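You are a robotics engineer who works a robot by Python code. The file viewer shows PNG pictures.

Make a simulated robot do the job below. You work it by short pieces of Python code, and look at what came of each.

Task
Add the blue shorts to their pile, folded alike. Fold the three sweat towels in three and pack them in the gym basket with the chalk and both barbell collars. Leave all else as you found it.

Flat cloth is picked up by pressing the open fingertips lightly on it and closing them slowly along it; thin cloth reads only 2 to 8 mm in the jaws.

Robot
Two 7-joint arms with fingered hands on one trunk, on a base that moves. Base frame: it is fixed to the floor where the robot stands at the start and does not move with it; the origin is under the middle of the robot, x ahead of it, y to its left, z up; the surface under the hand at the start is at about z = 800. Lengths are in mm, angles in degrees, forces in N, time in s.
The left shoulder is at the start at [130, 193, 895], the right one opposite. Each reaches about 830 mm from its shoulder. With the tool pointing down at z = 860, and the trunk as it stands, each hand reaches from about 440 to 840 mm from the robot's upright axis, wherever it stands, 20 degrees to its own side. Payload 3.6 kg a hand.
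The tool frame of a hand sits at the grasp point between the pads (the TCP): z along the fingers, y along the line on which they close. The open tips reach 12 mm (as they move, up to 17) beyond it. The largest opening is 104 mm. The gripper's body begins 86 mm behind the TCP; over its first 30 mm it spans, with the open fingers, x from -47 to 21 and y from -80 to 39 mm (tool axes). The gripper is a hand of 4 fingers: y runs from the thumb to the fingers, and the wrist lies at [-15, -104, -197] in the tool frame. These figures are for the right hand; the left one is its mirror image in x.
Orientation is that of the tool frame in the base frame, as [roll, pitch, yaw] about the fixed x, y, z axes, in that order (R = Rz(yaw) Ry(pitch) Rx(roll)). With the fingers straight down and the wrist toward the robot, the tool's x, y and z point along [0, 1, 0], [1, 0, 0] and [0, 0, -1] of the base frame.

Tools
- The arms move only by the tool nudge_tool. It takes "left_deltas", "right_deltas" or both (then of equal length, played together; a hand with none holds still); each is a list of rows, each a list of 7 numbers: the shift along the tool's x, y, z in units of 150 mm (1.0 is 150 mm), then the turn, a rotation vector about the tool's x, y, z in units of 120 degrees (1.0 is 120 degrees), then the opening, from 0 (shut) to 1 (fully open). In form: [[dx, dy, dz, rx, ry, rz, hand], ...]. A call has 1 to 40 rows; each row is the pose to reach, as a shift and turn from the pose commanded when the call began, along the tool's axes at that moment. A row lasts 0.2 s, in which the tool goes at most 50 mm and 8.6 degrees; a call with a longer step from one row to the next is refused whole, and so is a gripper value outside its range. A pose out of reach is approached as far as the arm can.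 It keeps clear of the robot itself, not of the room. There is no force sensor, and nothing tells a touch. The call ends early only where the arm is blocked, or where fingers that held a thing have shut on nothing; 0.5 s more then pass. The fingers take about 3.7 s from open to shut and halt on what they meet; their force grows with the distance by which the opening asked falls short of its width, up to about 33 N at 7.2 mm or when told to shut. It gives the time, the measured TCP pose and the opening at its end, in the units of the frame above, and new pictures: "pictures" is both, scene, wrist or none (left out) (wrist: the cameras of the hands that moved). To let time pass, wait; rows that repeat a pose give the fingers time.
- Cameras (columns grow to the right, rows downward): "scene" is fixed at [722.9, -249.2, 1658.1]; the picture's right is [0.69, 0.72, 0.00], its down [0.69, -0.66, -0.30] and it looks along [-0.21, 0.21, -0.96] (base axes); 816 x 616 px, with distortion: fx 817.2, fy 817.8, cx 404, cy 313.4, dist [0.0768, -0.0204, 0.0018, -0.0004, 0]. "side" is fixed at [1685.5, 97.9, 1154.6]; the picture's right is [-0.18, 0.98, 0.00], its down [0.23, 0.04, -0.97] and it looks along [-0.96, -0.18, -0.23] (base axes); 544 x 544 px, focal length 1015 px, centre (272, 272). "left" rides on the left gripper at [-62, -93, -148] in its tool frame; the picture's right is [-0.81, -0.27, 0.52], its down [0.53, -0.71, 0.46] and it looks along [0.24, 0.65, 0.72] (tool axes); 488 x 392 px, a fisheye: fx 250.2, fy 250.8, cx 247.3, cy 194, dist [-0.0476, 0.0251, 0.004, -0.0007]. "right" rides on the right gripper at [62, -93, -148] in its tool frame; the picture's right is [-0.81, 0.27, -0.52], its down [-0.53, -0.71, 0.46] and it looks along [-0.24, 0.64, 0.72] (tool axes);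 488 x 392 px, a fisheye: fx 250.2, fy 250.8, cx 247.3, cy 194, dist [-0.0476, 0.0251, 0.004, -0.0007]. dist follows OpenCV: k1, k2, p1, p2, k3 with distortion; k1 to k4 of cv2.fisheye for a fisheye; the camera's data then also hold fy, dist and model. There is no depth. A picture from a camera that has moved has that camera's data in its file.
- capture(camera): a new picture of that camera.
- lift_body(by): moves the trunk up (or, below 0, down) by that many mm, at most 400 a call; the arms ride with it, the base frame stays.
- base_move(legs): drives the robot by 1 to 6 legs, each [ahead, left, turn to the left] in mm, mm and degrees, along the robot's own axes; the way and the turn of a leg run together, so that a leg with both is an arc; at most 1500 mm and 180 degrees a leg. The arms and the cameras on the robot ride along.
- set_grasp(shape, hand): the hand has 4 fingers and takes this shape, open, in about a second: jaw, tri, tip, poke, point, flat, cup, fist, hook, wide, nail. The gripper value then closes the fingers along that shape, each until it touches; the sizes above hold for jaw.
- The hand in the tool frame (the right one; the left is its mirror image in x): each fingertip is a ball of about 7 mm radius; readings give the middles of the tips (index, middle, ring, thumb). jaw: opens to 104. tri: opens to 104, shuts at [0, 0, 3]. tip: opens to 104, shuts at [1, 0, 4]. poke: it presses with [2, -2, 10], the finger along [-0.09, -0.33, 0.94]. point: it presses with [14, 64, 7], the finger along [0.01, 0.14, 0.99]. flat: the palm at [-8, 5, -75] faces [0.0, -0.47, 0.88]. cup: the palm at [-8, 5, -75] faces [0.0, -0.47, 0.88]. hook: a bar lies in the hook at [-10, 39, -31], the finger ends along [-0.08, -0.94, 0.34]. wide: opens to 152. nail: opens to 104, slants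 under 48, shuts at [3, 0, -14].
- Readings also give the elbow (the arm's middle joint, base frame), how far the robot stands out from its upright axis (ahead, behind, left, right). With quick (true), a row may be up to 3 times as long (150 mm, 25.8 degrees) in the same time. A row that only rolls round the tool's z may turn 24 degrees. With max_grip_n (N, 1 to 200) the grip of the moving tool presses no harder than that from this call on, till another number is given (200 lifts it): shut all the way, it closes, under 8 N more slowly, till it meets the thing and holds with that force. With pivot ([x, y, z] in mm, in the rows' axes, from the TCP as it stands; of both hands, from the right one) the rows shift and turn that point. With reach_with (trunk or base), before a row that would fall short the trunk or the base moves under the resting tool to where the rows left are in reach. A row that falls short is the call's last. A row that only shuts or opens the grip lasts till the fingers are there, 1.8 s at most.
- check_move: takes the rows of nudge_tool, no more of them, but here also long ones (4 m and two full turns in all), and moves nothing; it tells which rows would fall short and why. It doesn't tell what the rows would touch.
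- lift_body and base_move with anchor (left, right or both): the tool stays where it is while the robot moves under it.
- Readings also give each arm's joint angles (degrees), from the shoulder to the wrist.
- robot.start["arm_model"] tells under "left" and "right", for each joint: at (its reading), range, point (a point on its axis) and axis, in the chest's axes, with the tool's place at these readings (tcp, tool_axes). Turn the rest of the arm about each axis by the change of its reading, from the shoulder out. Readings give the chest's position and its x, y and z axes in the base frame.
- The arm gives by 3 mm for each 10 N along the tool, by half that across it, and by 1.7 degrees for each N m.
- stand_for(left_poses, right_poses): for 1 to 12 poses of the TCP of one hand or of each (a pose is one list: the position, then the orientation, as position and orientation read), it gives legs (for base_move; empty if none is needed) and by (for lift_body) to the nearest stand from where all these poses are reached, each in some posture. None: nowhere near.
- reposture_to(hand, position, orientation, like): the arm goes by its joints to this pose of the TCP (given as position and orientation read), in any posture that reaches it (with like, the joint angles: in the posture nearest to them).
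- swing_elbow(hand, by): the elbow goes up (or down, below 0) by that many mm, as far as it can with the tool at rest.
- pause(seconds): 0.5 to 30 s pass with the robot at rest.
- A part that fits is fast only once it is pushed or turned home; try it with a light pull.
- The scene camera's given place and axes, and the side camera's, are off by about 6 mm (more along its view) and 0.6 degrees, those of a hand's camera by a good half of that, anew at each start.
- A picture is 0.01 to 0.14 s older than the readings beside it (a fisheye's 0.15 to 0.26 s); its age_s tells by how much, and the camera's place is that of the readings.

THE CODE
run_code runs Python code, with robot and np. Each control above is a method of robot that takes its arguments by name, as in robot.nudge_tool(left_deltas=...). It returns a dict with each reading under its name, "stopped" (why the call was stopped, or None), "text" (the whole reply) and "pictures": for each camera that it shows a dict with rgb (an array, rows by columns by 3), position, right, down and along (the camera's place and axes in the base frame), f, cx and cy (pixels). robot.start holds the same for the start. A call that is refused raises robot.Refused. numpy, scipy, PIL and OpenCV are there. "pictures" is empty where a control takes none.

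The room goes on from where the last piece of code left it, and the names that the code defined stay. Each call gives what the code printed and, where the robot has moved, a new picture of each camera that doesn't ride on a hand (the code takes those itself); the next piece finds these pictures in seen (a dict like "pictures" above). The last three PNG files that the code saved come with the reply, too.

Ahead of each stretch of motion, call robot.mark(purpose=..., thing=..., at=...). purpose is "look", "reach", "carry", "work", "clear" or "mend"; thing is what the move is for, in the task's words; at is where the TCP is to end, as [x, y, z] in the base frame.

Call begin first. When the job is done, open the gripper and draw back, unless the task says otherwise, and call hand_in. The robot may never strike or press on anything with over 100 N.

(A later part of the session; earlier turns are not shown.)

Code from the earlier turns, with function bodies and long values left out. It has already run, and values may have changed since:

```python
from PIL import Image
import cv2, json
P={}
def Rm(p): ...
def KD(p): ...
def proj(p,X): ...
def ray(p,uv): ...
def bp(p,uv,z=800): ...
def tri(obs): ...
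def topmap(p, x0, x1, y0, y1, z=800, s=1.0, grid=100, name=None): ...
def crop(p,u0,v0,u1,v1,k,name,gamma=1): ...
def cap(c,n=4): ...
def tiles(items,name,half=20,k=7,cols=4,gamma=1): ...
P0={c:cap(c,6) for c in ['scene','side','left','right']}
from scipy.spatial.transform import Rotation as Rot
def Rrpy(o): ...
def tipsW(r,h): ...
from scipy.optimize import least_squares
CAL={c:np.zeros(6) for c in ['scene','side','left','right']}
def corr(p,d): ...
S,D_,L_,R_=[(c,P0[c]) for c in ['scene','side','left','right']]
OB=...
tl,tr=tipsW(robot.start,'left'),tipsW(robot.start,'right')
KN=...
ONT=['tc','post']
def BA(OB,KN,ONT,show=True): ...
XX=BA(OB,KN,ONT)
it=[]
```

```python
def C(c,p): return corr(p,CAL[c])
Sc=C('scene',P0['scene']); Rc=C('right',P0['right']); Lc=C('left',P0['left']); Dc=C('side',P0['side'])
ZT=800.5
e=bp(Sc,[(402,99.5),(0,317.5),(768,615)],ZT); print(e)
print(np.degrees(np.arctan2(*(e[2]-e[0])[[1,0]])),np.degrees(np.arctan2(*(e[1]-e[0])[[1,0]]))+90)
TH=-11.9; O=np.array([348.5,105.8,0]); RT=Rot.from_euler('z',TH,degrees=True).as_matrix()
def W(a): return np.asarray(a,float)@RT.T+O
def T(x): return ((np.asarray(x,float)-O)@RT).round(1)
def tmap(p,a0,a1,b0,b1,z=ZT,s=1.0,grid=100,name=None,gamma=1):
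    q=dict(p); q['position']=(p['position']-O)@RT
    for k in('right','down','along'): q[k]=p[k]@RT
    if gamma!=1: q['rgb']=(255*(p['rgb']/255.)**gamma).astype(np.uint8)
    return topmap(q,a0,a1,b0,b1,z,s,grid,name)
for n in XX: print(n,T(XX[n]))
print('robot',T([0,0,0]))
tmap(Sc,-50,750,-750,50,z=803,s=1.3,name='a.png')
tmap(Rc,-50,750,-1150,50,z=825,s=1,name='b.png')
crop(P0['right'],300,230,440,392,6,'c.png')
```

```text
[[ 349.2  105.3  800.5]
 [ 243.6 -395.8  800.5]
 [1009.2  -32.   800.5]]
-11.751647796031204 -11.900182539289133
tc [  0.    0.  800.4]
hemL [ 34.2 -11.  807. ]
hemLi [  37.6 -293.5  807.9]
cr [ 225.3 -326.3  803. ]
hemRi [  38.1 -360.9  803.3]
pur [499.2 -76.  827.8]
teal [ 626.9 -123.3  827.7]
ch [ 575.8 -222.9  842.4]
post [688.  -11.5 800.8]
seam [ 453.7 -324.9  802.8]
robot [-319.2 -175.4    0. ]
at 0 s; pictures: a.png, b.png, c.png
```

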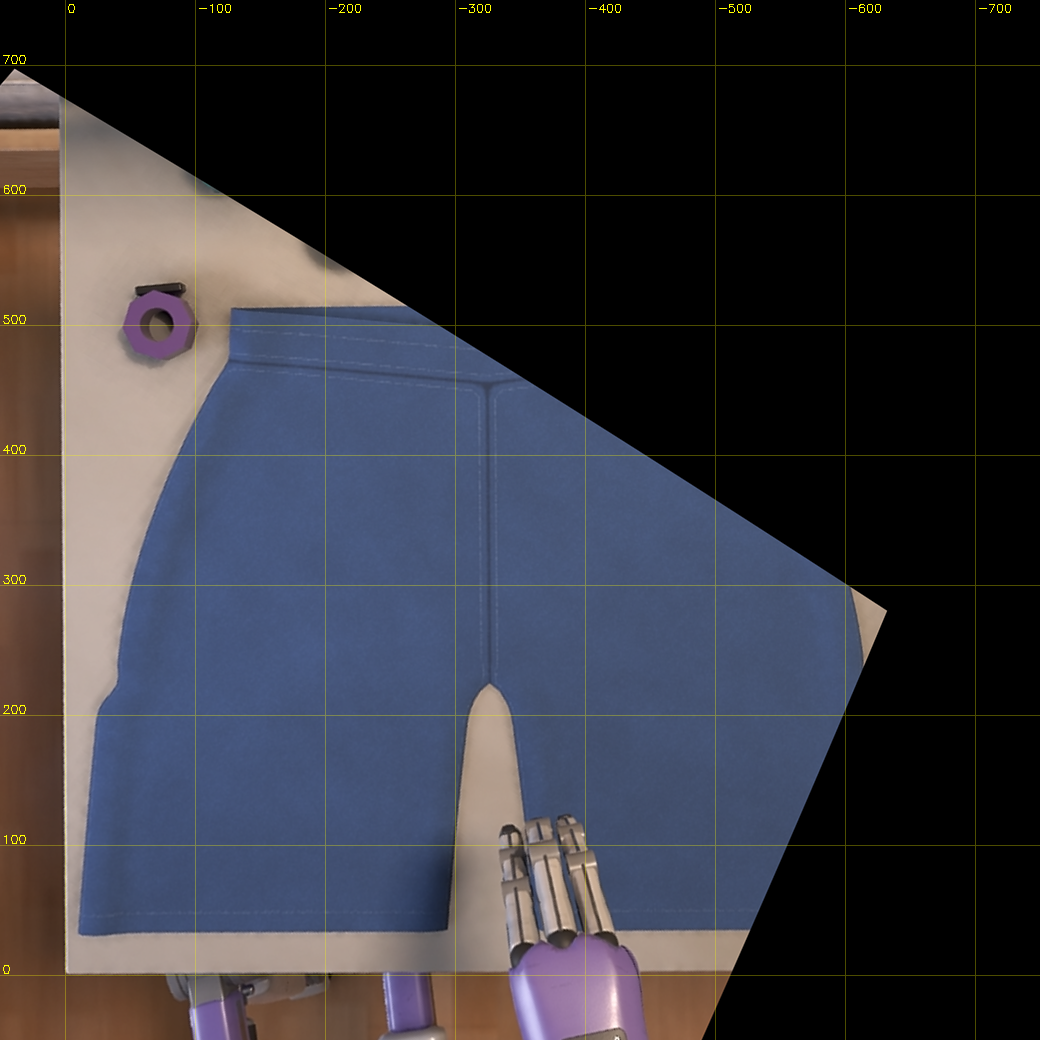

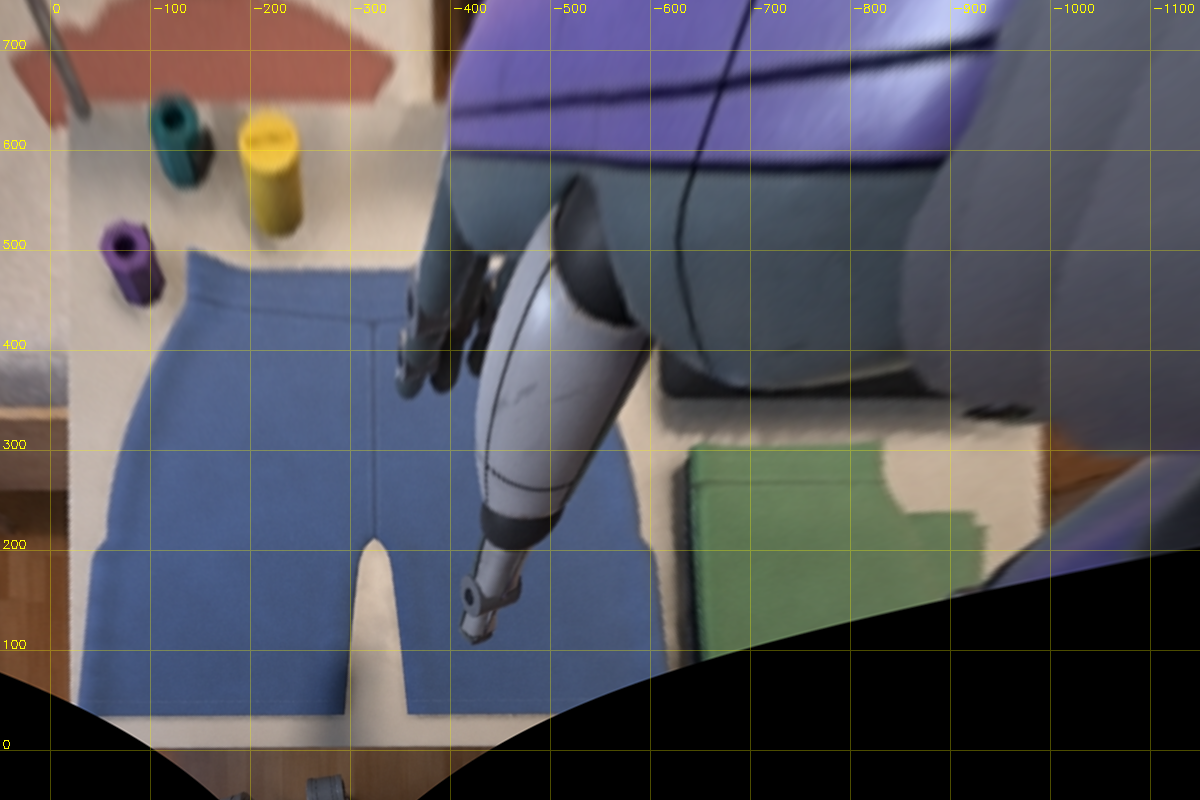

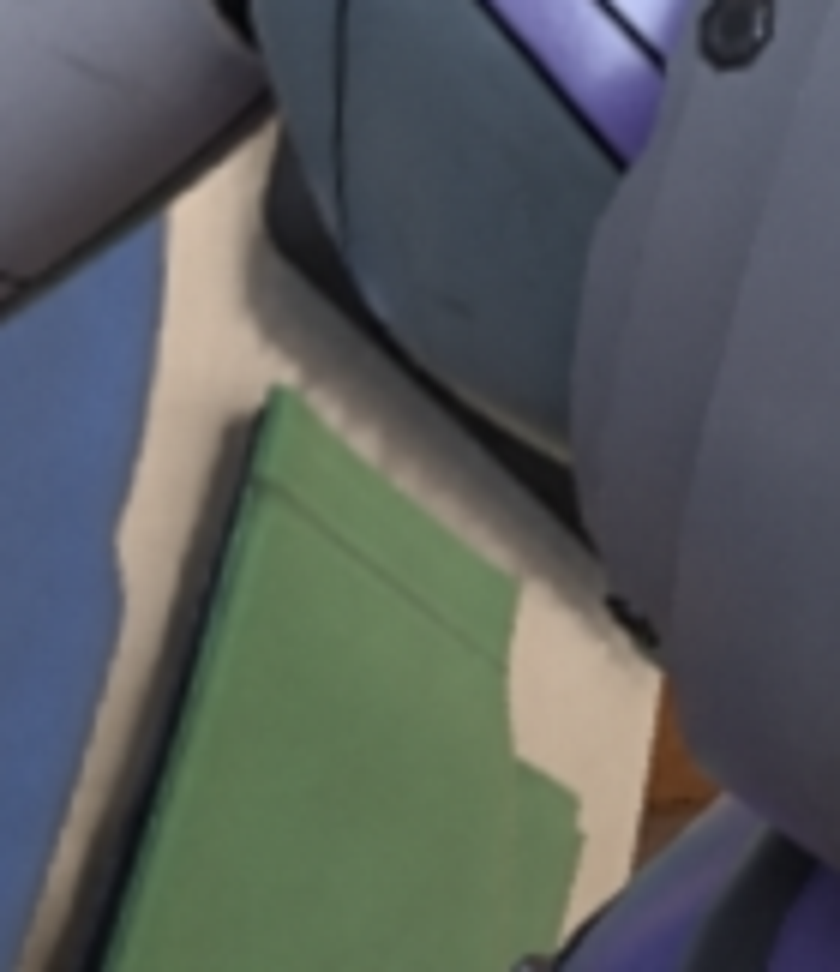

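```python
def onA(p,uv,a):
    d=ray(p,uv)@RT; o=(p['position']-O)@RT; return (o+d*((a-o[0])/d[:,0])[:,None]).round(0)
print('rail',onA(Rc,[(399,24),(419,48),(470,121),(480,142)],688))
print('orange btm',onA(Rc,[(271,19),(334,75)],675),'blue btm',onA(Rc,[(356,102),(408,159)],675))
print('side orange',onA(Dc,[(124,242),(0,237)],705),onA(Dc,[(151,233)],670))
print('rack foot',T(bp(Dc,[(385,431),(347,484)],15)),'desk leg',T(bp(Sc,[(738,147)],0)), 'feet',T(bp(Sc,[(256,172),(340,128)],30)))
print('pile corner',T(tri([(Dc,(27,243)),(Rc,(347,294))])[0]), T(bp(Dc,[(27,243)],830)),T(bp(Dc,[(27,243)],820)),T(bp(Dc,[(27,255)],803)))
AM=robot.start['arm_model']
def fk(h,q,full=False):
    m=AM[h]; R=np.eye(3); t=np.zeros(3); pts=[];ax=[]
    for i in range(7):
        a=np.array(m['axis'][i]);a=a/np.linalg.norm(a);p=np.array(m['point'][i])
        pts.append(R@p+t);ax.append(R@a)
        Ri=Rot.from_rotvec(a*np.radians(q[i]-m['at'][i])).as_matrix()
        t=R@(p-Ri@p)+t; R=R@Ri
    P_=R@np.array(m['tcp'])+t; Rt=R@np.array(m['tool_axes']).T
    return (P_,Rt,np.array(pts),np.array(ax)) if full else (P_,Rt)
r=robot.start
for h in('left','right'):
    p,R=fk(h,r[h+'_joint angles']); Cx=np.array(r['chest axes']).T
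    print(Cx@p+r['chest position'],(Cx@R).round(2))
R0=Rrpy([180,0,90])
def ori(yaw=0,pitch=0,roll=0):
    # table frame; yaw left; pitch>0: fingers point forward; roll>0: fingers point to the hand's left
    return RT@Rot.from_euler('z',yaw,degrees=True).as_matrix()@Rot.from_euler('x',roll,degrees=True).as_matrix()@Rot.from_euler('y',-pitch,degrees=True).as_matrix()@R0
def pose6(a,R): return [*map(float,W(a)),*map(float,Rot.from_matrix(R).as_euler('xyz',degrees=True))]
for yl,yr in((0,0),(45,45),(90,90)):
    try:
        s=robot.stand_for(left_poses=[pose6([70,-40,812],ori(yl))],right_poses=[pose6([465,-160,812],ori(yr))]); print(s['text'])
    except Exception as ex: print(ex)
crop(P0['side'],0,215,80,285,10,'c.png',.7)
```

```text
rail [[ 688. -339. 1225.]
 [ 688. -414. 1222.]
 [ 688. -651. 1222.]
 [ 688. -723. 1219.]]
orange btm [[ 675.  -97. 1006.]
 [ 675. -319.  999.]] blue btm [[ 675. -409.  990.]
 [ 675. -629. 1001.]]
side orange [[ 705.  -93. 1003.]
 [ 705. -198.  998.]] [[ 670.  -91. 1003.]]
rack foot [[-1357.8  -469.     15. ]
 [ -980.8  -460.4    15. ]] desk leg [[ 89.6 825.7   0. ]] feet [[-412.  -122.    30. ]
 [-408.1   89.3   30. ]]
pile corner [ 225.5 -542.1  890.9] [[  57.3 -647.3  830. ]] [[  18.1 -675.8  820. ]] [[  26.8 -670.7  803. ]]
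[472.42202115 137.66407874 960.91463106] [[ 0.  1.  0.]
 [ 1. -0.  0.]
 [ 0.  0. -1.]]
[ 401.1780407  -258.95455396 1002.6627766 ] [[-0.  1.  0.]
 [ 1.  0.  0.]
 [ 0.  0. -1.]]
legs: [[0.0, 0.0, 30.0]]
by: 0.0
legs: [[75.0, 0.0, 0.0], [0.0, 0.0, 15.0]]
by: 100.0
legs: [[150.0, -150.0, 0.0], [0.0, 0.0, 30.0]]
by: 100.0
at 0 s; pictures: scene, side, c.png
```

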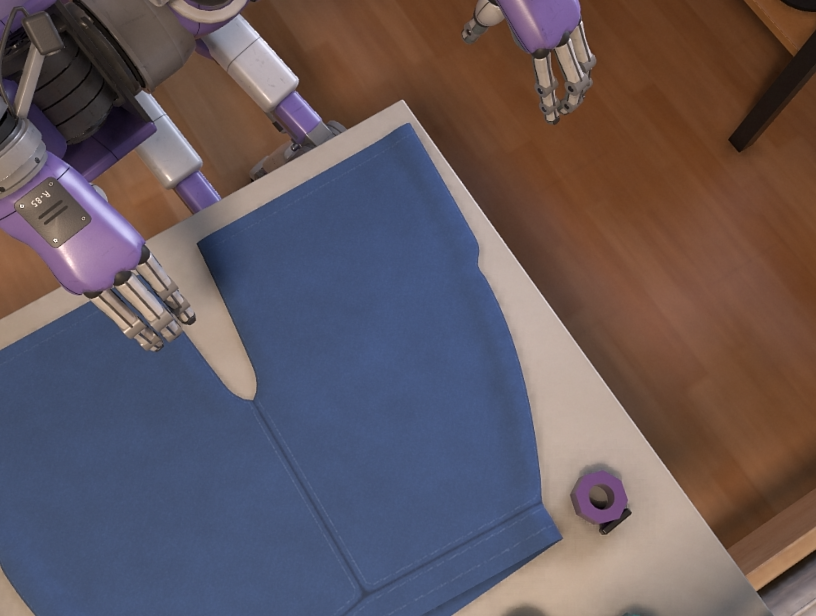

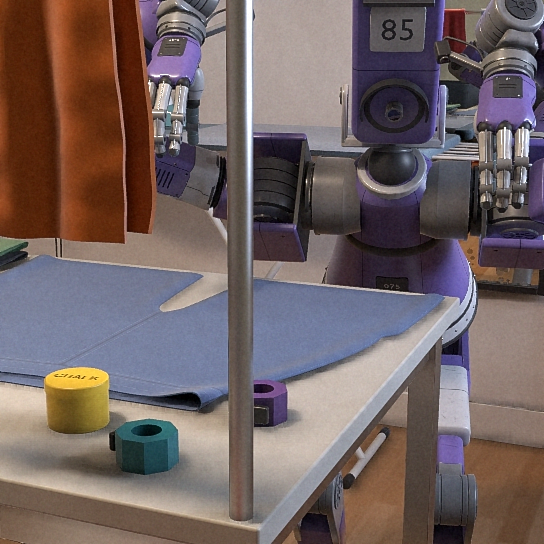

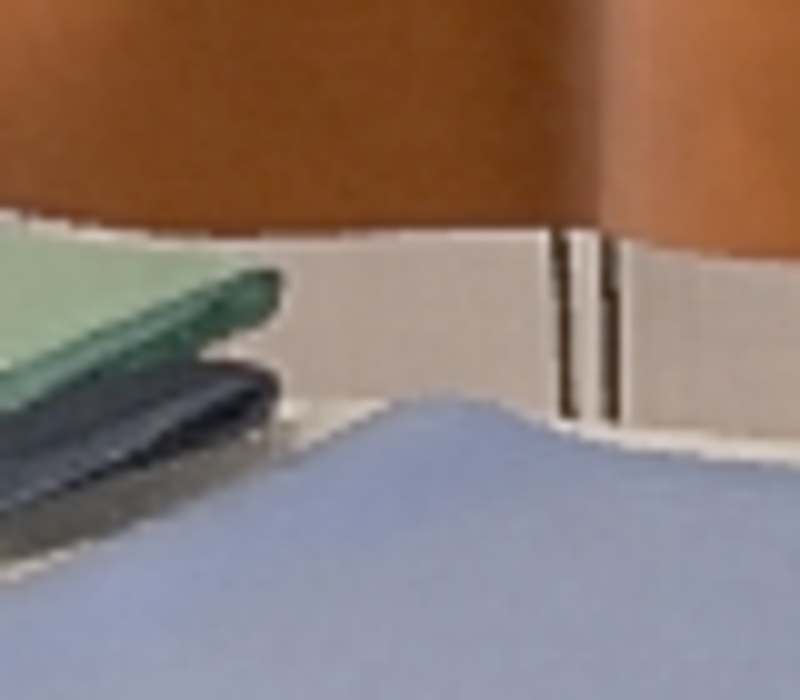

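```python
robot.mark(purpose='reach',thing='blue shorts',at=W([465,-160,812]).round().tolist())
r=robot.lift_body(by=150,anchor='both'); print(r['text']); LAST=r
```

```text
t: 2.9
left_position: [472.8, 137.3, 960.1]
left_orientation: [-180.0, 0.0, 90.0]
left_finger_gap: 103.7
left_shape: jaw
left_fingertips: [[-6.1, 58.0, 3.4], [10.7, 59.2, 3.9], [28.6, 60.4, 0.3], [-0.5, -58.8, 1.7]]
left_joint angles: [137.0, 53.4, -80.4, 131.6, 71.8, -91.7, 76.6]
left_elbow: [293.0, 426.0, 1101.0]
right_position: [401.7, -258.9, 1001.5]
right_orientation: [179.9, -0.2, 90.2]
right_finger_gap: 103.7
right_shape: jaw
right_fingertips: [[6.3, 58.2, 2.7], [-11.2, 58.5, 3.8], [-28.4, 59.0, 0.1], [-0.5, -59.3, 1.7]]
right_joint angles: [144.9, 82.3, -74.0, 138.9, 87.8, -90.8, 56.2]
right_elbow: [152.0, -498.0, 1085.0]
trunk travel left (down, up): [-281.0, 255.0]
robot x, y, heading: [-2.7, -1.7, 0.0]
stands out: [550.0, 290.0, 490.0, 560.0]
chest position: [73.3, 0.0, 1065.1]
chest axes: [[0.8178, 0.0, -0.5756], [0.0, 1.0, 0.0], [0.5756, 0.0, 0.8178]]
at 3 s; pictures: scene, side
```

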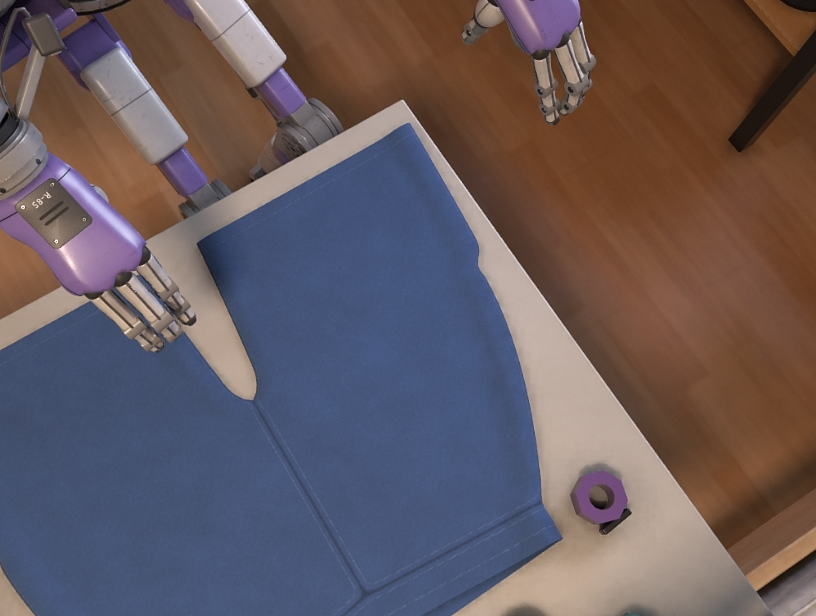

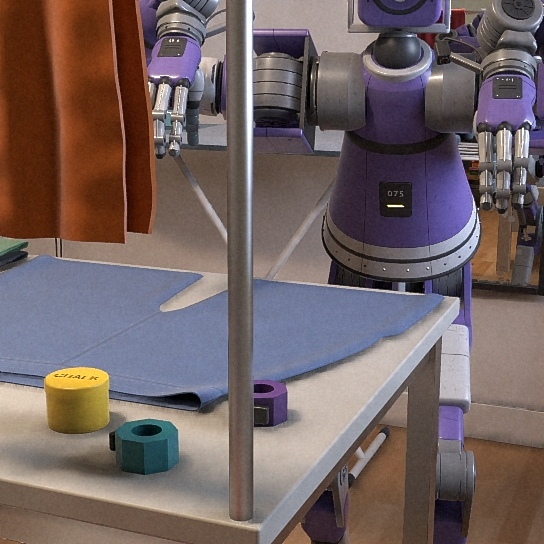

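```python
def rod(a,t):
    K=np.array([[0,-a[2],a[1]],[a[2],0,-a[0]],[-a[1],a[0],0]]); return np.eye(3)+np.sin(t)*K+(1-np.cos(t))*K@K
MM={h:dict(ax=np.array([np.array(a)/np.linalg.norm(a) for a in AM[h]['axis']]),pt=np.array(AM[h]['point']),at=np.array(AM[h]['at']),lo=np.array(AM[h]['range'])[:,0],hi=np.array(AM[h]['range'])[:,1],tcp=np.array(AM[h]['tcp']),Rt=Rot.from_matrix(np.array(AM[h]['tool_axes']).T).as_matrix()) for h in AM}
def fk(h,q):
    m=MM[h]; R=np.eye(3); t=np.zeros(3); pts=np.zeros((7,3));ax=np.zeros((7,3))
    for i in range(7):
        a=m['ax'][i];p=m['pt'][i]; pts[i]=R@p+t;ax[i]=R@a
        Ri=rod(a,np.radians(q[i]-m['at'][i])); t=R@(p-Ri@p)+t; R=R@Ri
    return R@m['tcp']+t,R@m['Rt'],pts,ax
def rv(R):
    v=np.array([R[2,1]-R[1,2],R[0,2]-R[2,0],R[1,0]-R[0,1]])/2; s=np.linalg.norm(v); c=(np.trace(R)-1)/2
    return v if s<1e-9 else v/s*np.arctan2(s,c)
def ik(h,p,R,q0,n=60,ns=True):
    m=MM[h]; q=np.array(q0,float); mid=(m['lo']+m['hi'])/2; hw=(m['hi']-m['lo'])/2
    for it in range(n):
        P_,Rt,pts,ax=fk(h,q); e=np.r_[p-P_,200*rv(R@Rt.T)]
        J=np.vstack([np.cross(ax,P_-pts).T,200*ax.T])*np.pi/180
        w=np.ones(7)
        for k in range(2):
            Jw=J*w; Ji=Jw.T@np.linalg.inv(Jw@Jw.T+.05*np.eye(6)); dq=Ji@e
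            if ns and it<n-8:
                g=-((q-mid)/hw)**7*25*w; dq+=g-Ji@(Jw@g)
            bad=((q<=m['lo']+1e-6)&(dq<0))|((q>=m['hi']-1e-6)&(dq>0))
            if not bad.any(): break
            w[bad]=0
        dq*=min(1,12/max(1e-9,abs(dq).max())); q=np.clip(q+dq*w,m['lo'],m['hi'])
    P_,Rt,pts,ax=fk(h,q); err=np.linalg.norm(np.r_[p-P_,200*rv(R@Rt.T)])
    return q,err,np.minimum(q-m['lo'],m['hi']-q),pts
def chest(st,dz=0):
    # st=(a,b,heading in table frame); dz from the present lift of 150
    Rz=RT@rod([0,0,1],np.radians(st[2])); z=1065+dz
    return W([st[0],st[1],0])+Rz@np.array([76-.27*dz,0,z]),Rz@rod([0,1,0],np.radians(35.1-.053*dz))
QN={h:np.array(LAST[h+'_joint angles']) for h in('left','right')}
def reach(h,st,a,R,dz=0,q0=None,n=40):
    c,Cx=chest(st,dz); q,err,mg,pts=ik(h,Cx.T@(W(a)-c),Cx.T@R,QN[h] if q0 is None else q0,n)
    return q,err,mg,T(pts[3]@Cx.T+c)
def show(h,st,a,R,dz=0,q0=None):
    q,err,mg,el=reach(h,st,a,R,dz,q0); print(h,st,a,'err %.0f'%err,'q',q.round().astype(int),'margin %.0f j%d'%(mg.min(),mg.argmin()+1),'elbow',el.round()); return q
# reach map for right hand, tool down, several yaws (robot at origin heading 0)
for yaw in(-30,0,45,90):
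    print('yaw',yaw,' cols y=',list(range(300,-601,-150)))
    for x in range(850,249,-75):
        row=[]
        for y in range(300,-601,-150):
            q,err,mg,el=reach('right',(0,0,0),[x,y,812],ori(yaw),n=30); row.append(' -- ' if err>2 else '%3d '%mg.min())
        print(x,''.join(row))
```

```text
yaw -30  cols y= [300, 150, 0, -150, -300, -450, -600]
850  --  --  --  --  --  --  -- 
775  --  --  --  30  32  --  -- 
700  --  --  24  34  43  53  -- 
625  --   2  25  28  37  52  46 
550  --   8  21  22  28  41  56 
475  --   9  18  12  11  26  52 
400  --   5  15  --  --  13  39 
325  --   0   4  --  --   3  26 
250  --  --  --  --  --  --  13 
yaw 0  cols y= [300, 150, 0, -150, -300, -450, -600]
850  --  --  --  --  --  --  -- 
775  --  --  --  40  30  --  -- 
700  --   0  35  51  55  44  -- 
625  --  16  38  44  48  56  11 
550  --  20  31  25  30  48  56 
475  --  20  19   8  13  33  54 
400  --  15   6  --   0  22  40 
325  --   8  --  --  --  13  28 
250  --   0  --  --  --   6  16 
yaw 45  cols y= [300, 150, 0, -150, -300, -450, -600]
850  --  --  --  --  --  --  -- 
775  --  --  --  --  --  --  -- 
700  --   3  38  55  41  --  -- 
625  --  25  50  56  57  39  -- 
550   0  31  38  35  46  46  -- 
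475   5  34  21  18  29  43  32 
400   5  25   6   2  15  41  31 
325   1  15  --  --   3  30  35 
250  --   7  --  --  --  16  30 
yaw 90  cols y= [300, 150, 0, -150, -300, -450, -600]
850  --  --  --  --  --  --  -- 
775  --  --  --  --  --  --  -- 
700  --  --  --  --  --  --  -- 
625  --  10  39  36  23  --  -- 
550  --  28  50  44  33  13  -- 
475   5  34  38  37  40  23  -- 
400   9  36  20  19  33  28  -- 
325   9  22   5   3  18  29   9 
250   5  11  --  --   7  28  11
at 3 s; pictures: none, as the robot has not moved
```

```python
def score(st,poses,dz=0):
    m=99
    for h,a,R in poses:
        q,err,mg,el=reach(h,st,a,R,dz,n=25)
        if err>2: return -1
        m=min(m,mg.min())
    return m
for yl,yr in((90,90),(80,75)):
  A=[('left',[62,-52,812],ori(yl)),('right',[478,-162,812],ori(yr))]
  B=[('left',[62,-575,835],ori(yl,30)),('right',[478,-465,830],ori(yr,20))]
  for hd in(40,50,60):
    for a in(-210,-260):
        print(yl,hd,a,'A',[(b,int(score((a,b,hd),A))) for b in range(-350,-651,-60)],'B',[(b,int(score((a,b,hd),B))) for b in range(-750,-1051,-60)])
```

```text
90 40 -210 A [(-350, 8), (-410, 13), (-470, 13), (-530, -1), (-590, -1), (-650, -1)] B [(-750, -1), (-810, -1), (-870, -1), (-930, -1), (-990, -1), (-1050, -1)]
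90 40 -260 A [(-350, 15), (-410, -1), (-470, -1), (-530, -1), (-590, -1), (-650, -1)] B [(-750, -1), (-810, -1), (-870, -1), (-930, -1), (-990, -1), (-1050, -1)]
90 50 -210 A [(-350, 15), (-410, 15), (-470, 16), (-530, 18), (-590, -1), (-650, -1)] B [(-750, -1), (-810, -1), (-870, 0), (-930, -1), (-990, -1), (-1050, -1)]
90 50 -260 A [(-350, 16), (-410, 17), (-470, 9), (-530, -1), (-590, -1), (-650, -1)] B [(-750, -1), (-810, -1), (-870, -1), (-930, -1), (-990, -1), (-1050, -1)]
90 60 -210 A [(-350, 15), (-410, 17), (-470, 19), (-530, 21), (-590, 23), (-650, -1)] B [(-750, -1), (-810, -1), (-870, -1), (-930, 2), (-990, -1), (-1050, -1)]
90 60 -260 A [(-350, 10), (-410, 17), (-470, 19), (-530, -1), (-590, -1), (-650, -1)] B [(-750, -1), (-810, -1), (-870, -1), (-930, -1), (-990, -1), (-1050, -1)]
80 40 -210 A [(-350, 11), (-410, 12), (-470, 15), (-530, 18), (-590, -1), (-650, -1)] B [(-750, -1), (-810, -1), (-870, -1), (-930, -1), (-990, -1), (-1050, -1)]
80 40 -260 A [(-350, 15), (-410, 15), (-470, -1), (-530, -1), (-590, -1), (-650, -1)] B [(-750, -1), (-810, 0), (-870, -1), (-930, -1), (-990, -1), (-1050, -1)]
80 50 -210 A [(-350, 16), (-410, 16), (-470, 18), (-530, 21), (-590, 13), (-650, -1)] B [(-750, -1), (-810, -1), (-870, 2), (-930, 3), (-990, -1), (-1050, -1)]
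80 50 -260 A [(-350, 17), (-410, 18), (-470, 20), (-530, -1), (-590, -1), (-650, -1)] B [(-750, -1), (-810, -1), (-870, 2), (-930, -1), (-990, -1), (-1050, -1)]
80 60 -210 A [(-350, 17), (-410, 19), (-470, 21), (-530, 23), (-590, 27), (-650, -1)] B [(-750, -1), (-810, -1), (-870, -1), (-930, 2), (-990, 5), (-1050, -1)]
80 60 -260 A [(-350, 13), (-410, 19), (-470, 22), (-530, 24), (-590, -1), (-650, -1)] B [(-750, -1), (-810, -1), (-870, -1), (-930, 3), (-990, -1), (-1050, -1)]
at 3 s; pictures: none, as the robot has not moved
```

```python
for st in[(-230,-850,45),(-230,-930,50),(-260,-850,40)]:
  for y,p in((90,30),(70,30),(60,20),(70,0),(45,20)):
    show('left',st,[62,-575,835],ori(y,p))
  for y,p in((90,20),(75,20),(60,20),(75,0)):
    show('right',st,[478,-465,830],ori(y,p))
```

```text
left (-230, -850, 45) [62, -575, 835] err 1 q [ 146  -21 -120  113   87 -115  172] margin 0 j6 elbow [ -16. -553. 1142.]
left (-230, -850, 45) [62, -575, 835] err 0 q [ 147  -17 -121  128   70 -114  168] margin 1 j6 elbow [ -25. -534. 1148.]
left (-230, -850, 45) [62, -575, 835] err 0 q [ 145   -4 -117  135   59 -108  155] margin 7 j6 elbow [ -59. -471. 1145.]
left (-230, -850, 45) [62, -575, 835] err 0 q [ 142    8 -107  128   72  -98  144] margin 16 j4 elbow [-100. -423. 1137.]
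left (-230, -850, 45) [62, -575, 835] err 0 q [ 139    6 -117  143   40 -108  139] margin 1 j4 elbow [ -90. -425. 1117.]
right (-230, -850, 45) [478, -465, 830] err 0 q [112  23 -49  19 104 -59 -69] margin 17 j4 elbow [ 250. -786. 1002.]
right (-230, -850, 45) [478, -465, 830] err 0 q [108  37 -67  52  97 -38 -30] margin 50 j4 elbow [ 270. -856.  985.]
right (-230, -850, 45) [478, -465, 830] err 0 q [111  41 -79  65  66 -31  17] margin 59 j1 elbow [ 276. -873.  999.]
right (-230, -850, 45) [478, -465, 830] err 3 q [120  14 -68  11  91 -59 -41] margin 9 j4 elbow [ 227. -739. 1040.]
left (-230, -930, 50) [62, -575, 835] err 0 q [ 147  -13 -124  113   75 -111  162] margin 4 j6 elbow [ -63. -579. 1147.]
left (-230, -930, 50) [62, -575, 835] err 0 q [ 143   -3 -123  128   52 -112  153] margin 3 j6 elbow [ -92. -533. 1133.]
left (-230, -930, 50) [62, -575, 835] err 0 q [ 137   12 -115  133   42 -105  134] margin 10 j6 elbow [-150. -476. 1108.]
left (-230, -930, 50) [62, -575, 835] err 0 q [ 138   17 -106  123   63  -95  127] margin 20 j6 elbow [-176. -462. 1112.]
left (-230, -930, 50) [62, -575, 835] err 0 q [ 123   26 -105  139   23 -101  108] margin 5 j4 elbow [-216. -440. 1036.]
right (-230, -930, 50) [478, -465, 830] err 22 q [113  21 -56  16 109 -52 -67] margin 14 j4 elbow [ 237. -815. 1007.]
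right (-230, -930, 50) [478, -465, 830] err 0 q [111  26 -61  29  97 -40 -40] margin 27 j4 elbow [ 247. -835.  995.]
right (-230, -930, 50) [478, -465, 830] err 0 q [113  32 -78  48  70 -30  11] margin 46 j4 elbow [ 262. -865. 1000.]
right (-230, -930, 50) [478, -465, 830] err 29 q [119  19 -76  21  92 -51 -29] margin 19 j4 elbow [ 231. -801. 1029.]
left (-260, -850, 40) [62, -575, 835] err 0 q [ 149  -20 -124  110   90 -110  171] margin 1 j7 elbow [ -26. -570. 1155.]
left (-260, -850, 40) [62, -575, 835] err 0 q [ 147  -14 -123  125   71 -112  167] margin 3 j6 elbow [ -35. -536. 1150.]
left (-260, -850, 40) [62, -575, 835] err 0 q [ 144    0 -118  133   59 -108  153] margin 7 j6 elbow [ -67. -472. 1144.]
left (-260, -850, 40) [62, -575, 835] err 0 q [ 142   11 -108  126   73  -98  143] margin 17 j6 elbow [-105. -424. 1135.]
left (-260, -850, 40) [62, -575, 835] err 0 q [ 139   10 -117  140   41 -107  138] margin 4 j4 elbow [ -97. -425. 1114.]
right (-260, -850, 40) [478, -465, 830] err 32 q [113  18 -59  19 112 -54 -70] margin 17 j4 elbow [ 212. -801. 1003.]
right (-260, -850, 40) [478, -465, 830] err 2 q [115  13 -53  11 101 -47 -60] margin 9 j4 elbow [ 201. -778. 1015.]
right (-260, -850, 40) [478, -465, 830] err 0 q [113  26 -76  44  81 -31  -6] margin 42 j4 elbow [ 227. -841.  997.]
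right (-260, -850, 40) [478, -465, 830] err 33 q [119  15 -75  22  94 -52 -35] margin 20 j4 elbow [ 204. -781. 1028.]
at 3 s; pictures: none, as the robot has not moved
```

```python
from scipy.interpolate import PchipInterpolator
from scipy.spatial.transform import Slerp
HS=('left','right'); CMD={}; GR={'left':1.0,'right':1.0}
def sync(r,hs=HS):
    for h in hs: CMD[h]=(np.array(r[h+'_position'],float),Rrpy(r[h+'_orientation']))
sync(LAST)
def ypr(R):
    y,ro,p=Rot.from_matrix(RT.T@R@R0.T).as_euler('ZXY',degrees=True); return np.array([y,-p,ro]).round(1)
def stand(r=None):
    x,y,hd=(r or LAST)['robot x, y, heading']; t=T([x,y,0]); return (float(t[0]),float(t[1]),round(hd-TH,1))
def rep(r=None):
    r=r or LAST
    print('t',r['t'],'stopped',r['stopped'],'stand',stand(r),'chest z',r['chest position'][2])
    for h in HS:
        print(' ',h,T(r[h+'_position']),'ypr',ypr(Rrpy(r[h+'_orientation'])),'cmd',T(CMD[h][0]),'gap',r[h+'_finger_gap'],'q',np.round(r[h+'_joint angles']).astype(int).tolist(),'elbow',T(r[h+'_elbow']).round())
def curT(h): return (CMD[h][0]-O)@RT
def plan(wp,v=36,w=7.0,gv=5.5,ease=True,minrows=1):
    # wp: {hand:[(posT or None,R or None,opening mm or None),...]}, the same count for both hands
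    K={}
    for h,L in wp.items():
        p,R,g=curT(h),CMD[h][1],GR[h]*104; ks=[(p,R,g)]
        for a,Rr,gg in L:
            p=p if a is None else np.array(a,float); R=R if Rr is None else Rr; g=g if gg is None else gg; ks.append((p,R,g))
        K[h]=ks
    n=len(next(iter(K.values()))); vs=np.broadcast_to(v,(n-1,))
    dt=[max(max(np.linalg.norm(k[i+1][0]-k[i][0])/vs[i],np.degrees(np.linalg.norm(rv(k[i+1][1]@k[i][1].T)))/w,abs(k[i+1][2]-k[i][2])/gv,.05) for k in K.values()) for i in range(n-1)]
    t=np.r_[0,np.cumsum(dt)]; N=max(minrows,int(np.ceil(t[-1]+(1.5 if ease else 0))))
    while True:
        sp=np.ones(N)
        if ease and N>=4: sp[0]=sp[-1]=.4; sp[1]=sp[-2]=.85
        s=np.minimum(np.cumsum(sp)/sp.sum()*t[-1],t[-1]); out={}; ok=True
        for h,k in K.items():
            ps=PchipInterpolator(t,np.array([x[0] for x in k]))(s); Rs=Slerp(t,Rot.from_matrix(np.array([x[1] for x in k])))(s).as_matrix(); gs=np.interp(s,t,[x[2] for x in k])
            out[h]=list(zip(ps,Rs,gs)); pp=np.vstack([k[0][0],ps]); RR=[k[0][1]]+list(Rs)
            if np.linalg.norm(np.diff(pp,axis=0),axis=1).max()>49 or max(np.degrees(np.linalg.norm(rv(RR[i+1]@RR[i].T))) for i in range(N))>8.4: ok=False
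        if ok: return out
        N+=1
def rows(h,tr):
    p0,R_=CMD[h]
    return [[*map(float,R_.T@(W(p)-p0)/150),*map(float,np.degrees(Rot.from_matrix(R_.T@R).as_rotvec())/120),float(np.clip(g/104,0,1))] for p,R,g in tr]
def check(pl):
    r=robot.check_move(**{h+'_deltas':rows(h,tr[:40]) for h,tr in pl.items()}); print('rows',len(next(iter(pl.values()))),r['text']); return r
def run(pl,quiet=False,**kw):
    global LAST
    N=len(next(iter(pl.values())))
    for i in range(0,N,40):
        r=robot.nudge_tool(**{h+'_deltas':rows(h,tr[i:i+40]) for h,tr in pl.items()},**kw); LAST=r
        for h,tr in pl.items():
            p,R,g=tr[i:i+40][-1]; CMD[h]=(W(p),R); GR[h]=float(np.clip(g/104,0,1))
        far=[h for h in pl if np.linalg.norm(CMD[h][0]-r[h+'_position'])>12]
        if r['stopped'] or far:
            print(r['text']); sync(r,list(pl)); rep(r); raise RuntimeError('stopped')
    if not quiet: rep(r)
    return r
def drive(st,anchor=None):
    global LAST
    a,b,hd=stand(); th=np.radians(st[2]-hd); d=rod([0,0,1],-np.radians(hd))@np.array([st[0]-a,st[1]-b,0])
    if abs(th)>1e-3: d=rod([0,0,1],-th/2)@d*(th/2)/np.sin(th/2)
    kw={'anchor':anchor} if anchor else {}
    r=robot.base_move(legs=[[float(d[0]),float(d[1]),float(np.degrees(th))]],**kw); LAST=r; sync(r); rep(r)
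    if r['stopped']: print(r['text'])
    return r
def mark(p,thing,a): robot.mark(purpose=p,thing=thing,at=[float(x) for x in W(a).round()])
def cam(c,n=3): return C(c,cap(c,n))
def save(p,name,k=2,gamma=1): crop(p,0,0,p['rgb'].shape[1],p['rgb'].shape[0],k,name,gamma)
s1=(-230,-520,50); s2=(-230,-870,50)
show('left',s1,[75,-50,815],ori(90));show('right',s1,[478,-162,815],ori(85))
show('left',s1,[90,-150,950],ori(75,10));show('right',s1,[468,-320,920],ori(80,10))
show('left',s2,[90,-500,950],ori(75,10));show('right',s2,[468,-320,920],ori(80,10));show('right',s2,[468,-340,920],ori(65,20))
show('left',s2,[75,-570,835],ori(65,20));show('right',s2,[478,-465,830],ori(70,20))
```

```text
left (-230, -520, 50) [75, -50, 815] err 0 q [ 132   22 -106  104   62  -95  123] margin 20 j6 elbow [-196.  -39. 1084.]
right (-230, -520, 50) [478, -162, 815] err 0 q [115  33 -68  31  96 -63 -44] margin 29 j4 elbow [ 266. -458. 1015.]
left (-230, -520, 50) [90, -150, 950] err 0 q [ 153   12 -101  116   74 -102  124] margin 13 j6 elbow [-168.  -88. 1192.]
right (-230, -520, 50) [468, -320, 920] err 0 q [115  74 -68  80 106 -59 -29] margin 55 j1 elbow [ 274. -674. 1043.]
left (-230, -870, 50) [90, -500, 950] err 0 q [ 153   12 -101  116   74 -102  124] margin 13 j6 elbow [-168. -438. 1192.]
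right (-230, -870, 50) [468, -320, 920] err 57 q [123  14 -71  19  95 -47 -32] margin 17 j4 elbow [ 213. -717. 1054.]
right (-230, -870, 50) [468, -340, 920] err 5 q [124  10 -65  11  85 -39 -24] margin 9 j4 elbow [ 200. -703. 1061.]
left (-230, -870, 50) [75, -570, 835] err 0 q [ 143   -5 -115  127   57 -107  148] margin 8 j6 elbow [ -88. -480. 1136.]
right (-230, -870, 50) [478, -465, 830] err 0 q [110  44 -75  59  89 -32 -13] margin 57 j4 elbow [ 280. -870.  996.]
at 3 s; pictures: none, as the robot has not moved
```

```python
mark('reach','blue shorts',[478,-162,812])
r=drive(s1)
pl=plan({'left':[([75,-50,850],ori(90),54)],'right':[([430,-215,930],ori(78),65),([478,-163,850],ori(85),54)][1:]})
check(pl)
for c in HS: save(cam(c),c+'.png')
```

```text
t 6.6 stopped None stand (-224.3, -522.2, 50.0) chest z 1065.1
  left [-27.7 -70.4 960.9] ypr [49.8 -0.   0. ] cmd [-27.7 -70.4 960.9] gap 103.7 q [137, 54, -80, 132, 72, -92, 77] elbow [-364.  -21. 1102.]
  right [ 229.3 -380.8 1002.3] ypr [50.   0.1  0.1] cmd [ 229.3 -380.8 1002.3] gap 103.7 q [145, 82, -74, 139, 88, -91, 56] elbow [ 252. -726. 1085.]
rows 12 every row is in reach
left fingertips at the last pose, as now bent (base frame): [[430.0, 97.0, 847.0], [413.0, 101.0, 846.0], [397.0, 106.0, 850.0], [400.0, -16.0, 848.0]]
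right fingertips at the last pose, as now bent (base frame): [[794.0, -95.0, 847.0], [810.0, -99.0, 846.0], [827.0, -104.0, 850.0], [766.0, -209.0, 848.0]]
at 7 s; pictures: scene, side, left.png, right.png
```

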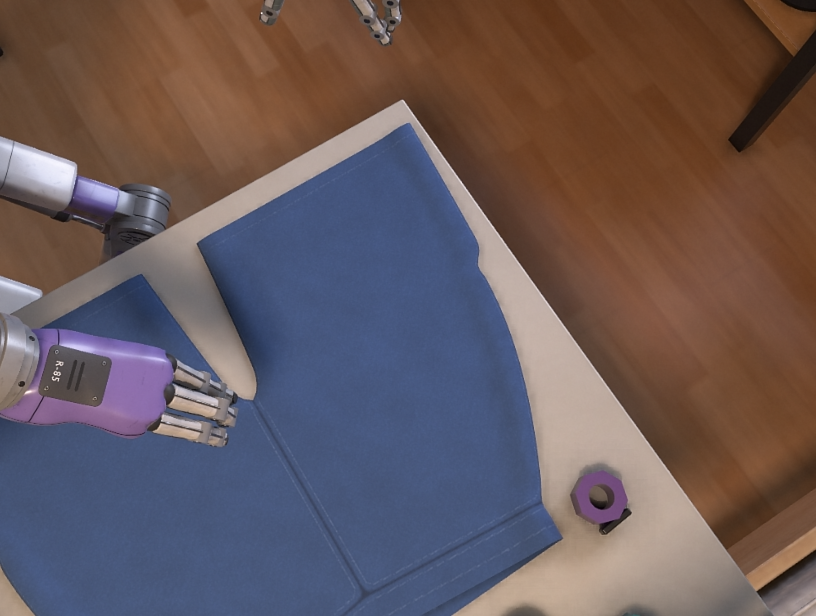

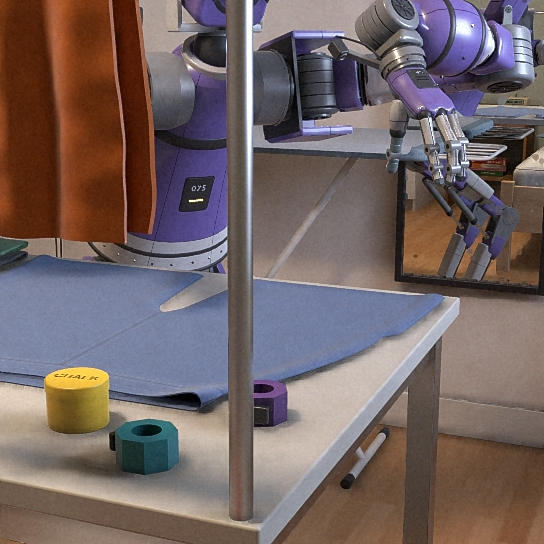

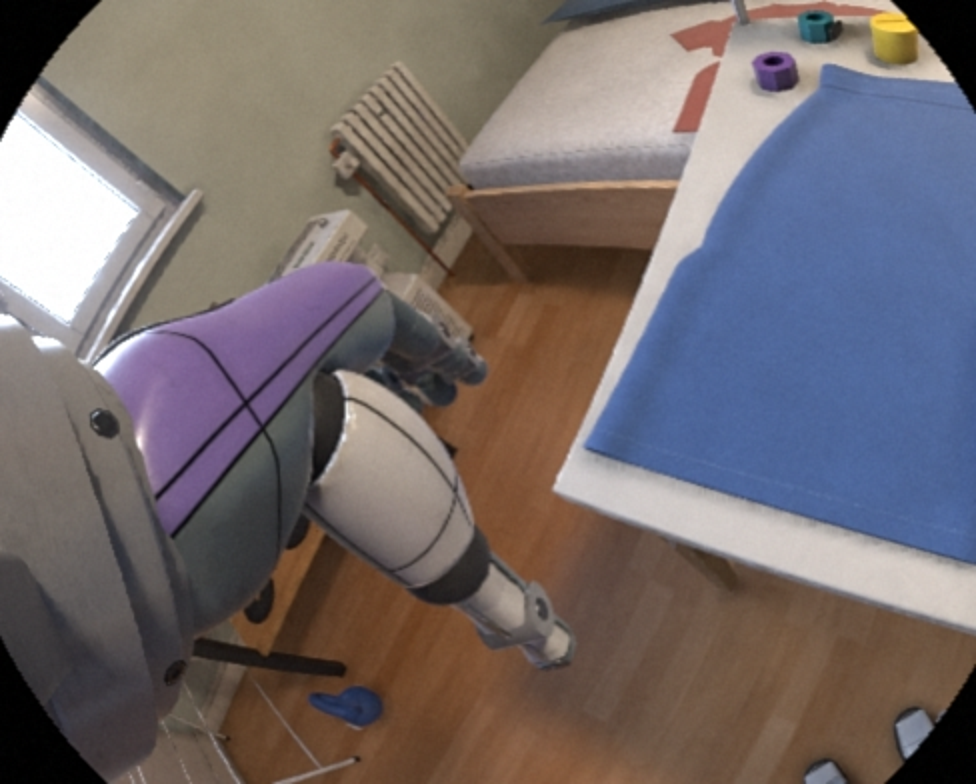

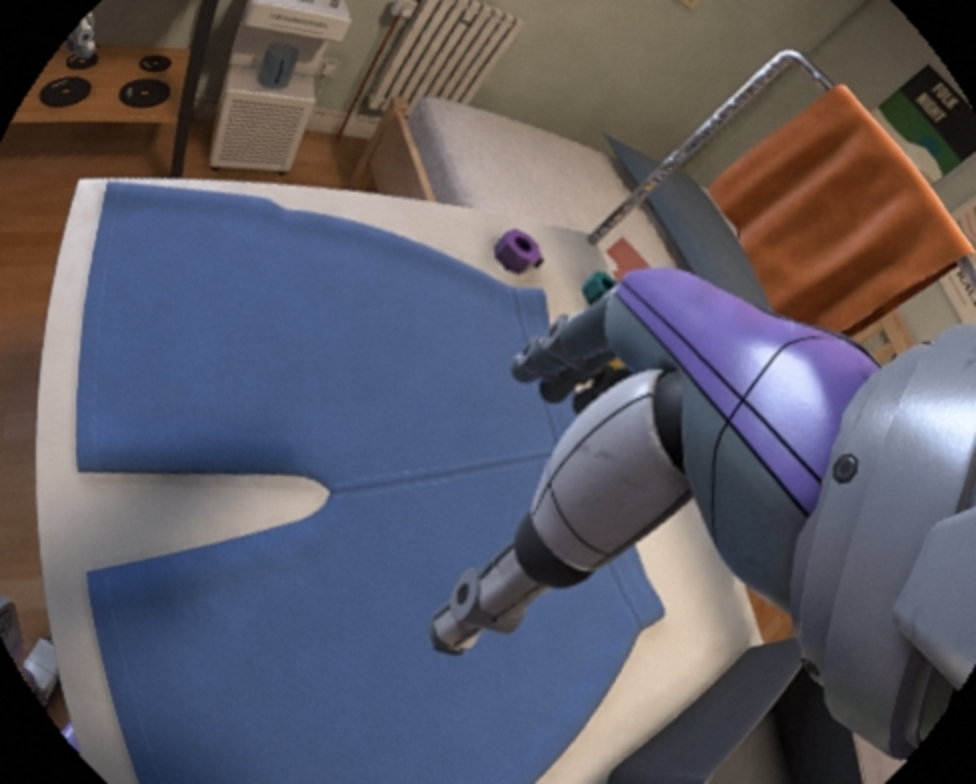

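```python
Lc1=cam('left');Rc1=cam('right')
print('corner',T(bp(Lc1,[(277.5,244)],ZT)),'hem',T(bp(Lc1,[(293,223.5)],806)),'crotch',T(bp(Rc1,[(165,246)],803)),'waistR',T(bp(Rc1,[(332,307)],812)))
for z in(800,860,890,920): print(z,T(bp(Rc1,[(304,389),(376,323),(402,320)],z)).tolist())
crop(Rc1,280,290,450,392,6,'c.png',.6)
run(pl)
for h in HS: print(LAST[h+'_fingertips'],T(tipsW(LAST,h)).tolist()); save(cam(h),h+'.png')
```

```text
corner [[  1.9  -1.  800.5]] hem [[ 35.5 -12.9 806. ]] crotch [[ 225.7 -326.4  803. ]] waistR [[ 509.8 -518.   812. ]]
800 [[383.1, -640.7, 800.0], [669.2, -634.6, 800.0], [820.5, -704.5, 800.0]]
860 [[337.9, -601.6, 860.0], [574.9, -596.6, 860.0], [700.2, -654.4, 860.0]]
890 [[315.3, -582.0, 890.0], [527.7, -577.5, 890.0], [640.0, -629.3, 890.0]]
920 [[292.7, -562.4, 920.0], [480.5, -558.4, 920.0], [579.9, -604.3, 920.0]]
t 9.5 stopped None stand (-224.2, -522.5, 50.0) chest z 1065.4
  left [ 75.1 -49.8 849.9] ypr [90.1 -0.   0.1] cmd [ 75. -50. 850.] gap 54.1 q [128, 24, -95, 104, 60, -104, 117] elbow [-203.  -36. 1069.]
  right [ 477.9 -163.1  849.9] ypr [85.2 -0.   0.4] cmd [ 478. -163.  850.] gap 54.6 q [121, 33, -78, 31, 104, -64, -43] elbow [ 268. -459. 1041.]
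[[-5.7, 34.5, 4.5], [11.3, 33.4, 4.5], [26.9, 34.2, 0.3], [-0.5, -35.1, 2.8]] [[80.7, -15.3, 845.4], [63.7, -16.4, 845.4], [48.1, -15.6, 849.6], [75.6, -84.9, 847.1]]
[[6.3, 34.4, 4.0], [-10.5, 34.2, 4.7], [-26.6, 35.4, 0.0], [0.4, -35.6, 3.3]] [[474.5, -128.3, 845.9], [491.2, -129.9, 845.1], [507.4, -130.0, 849.7], [474.5, -198.5, 846.6]]
at 9 s; pictures: scene, side, c.png, left.png, right.png
```

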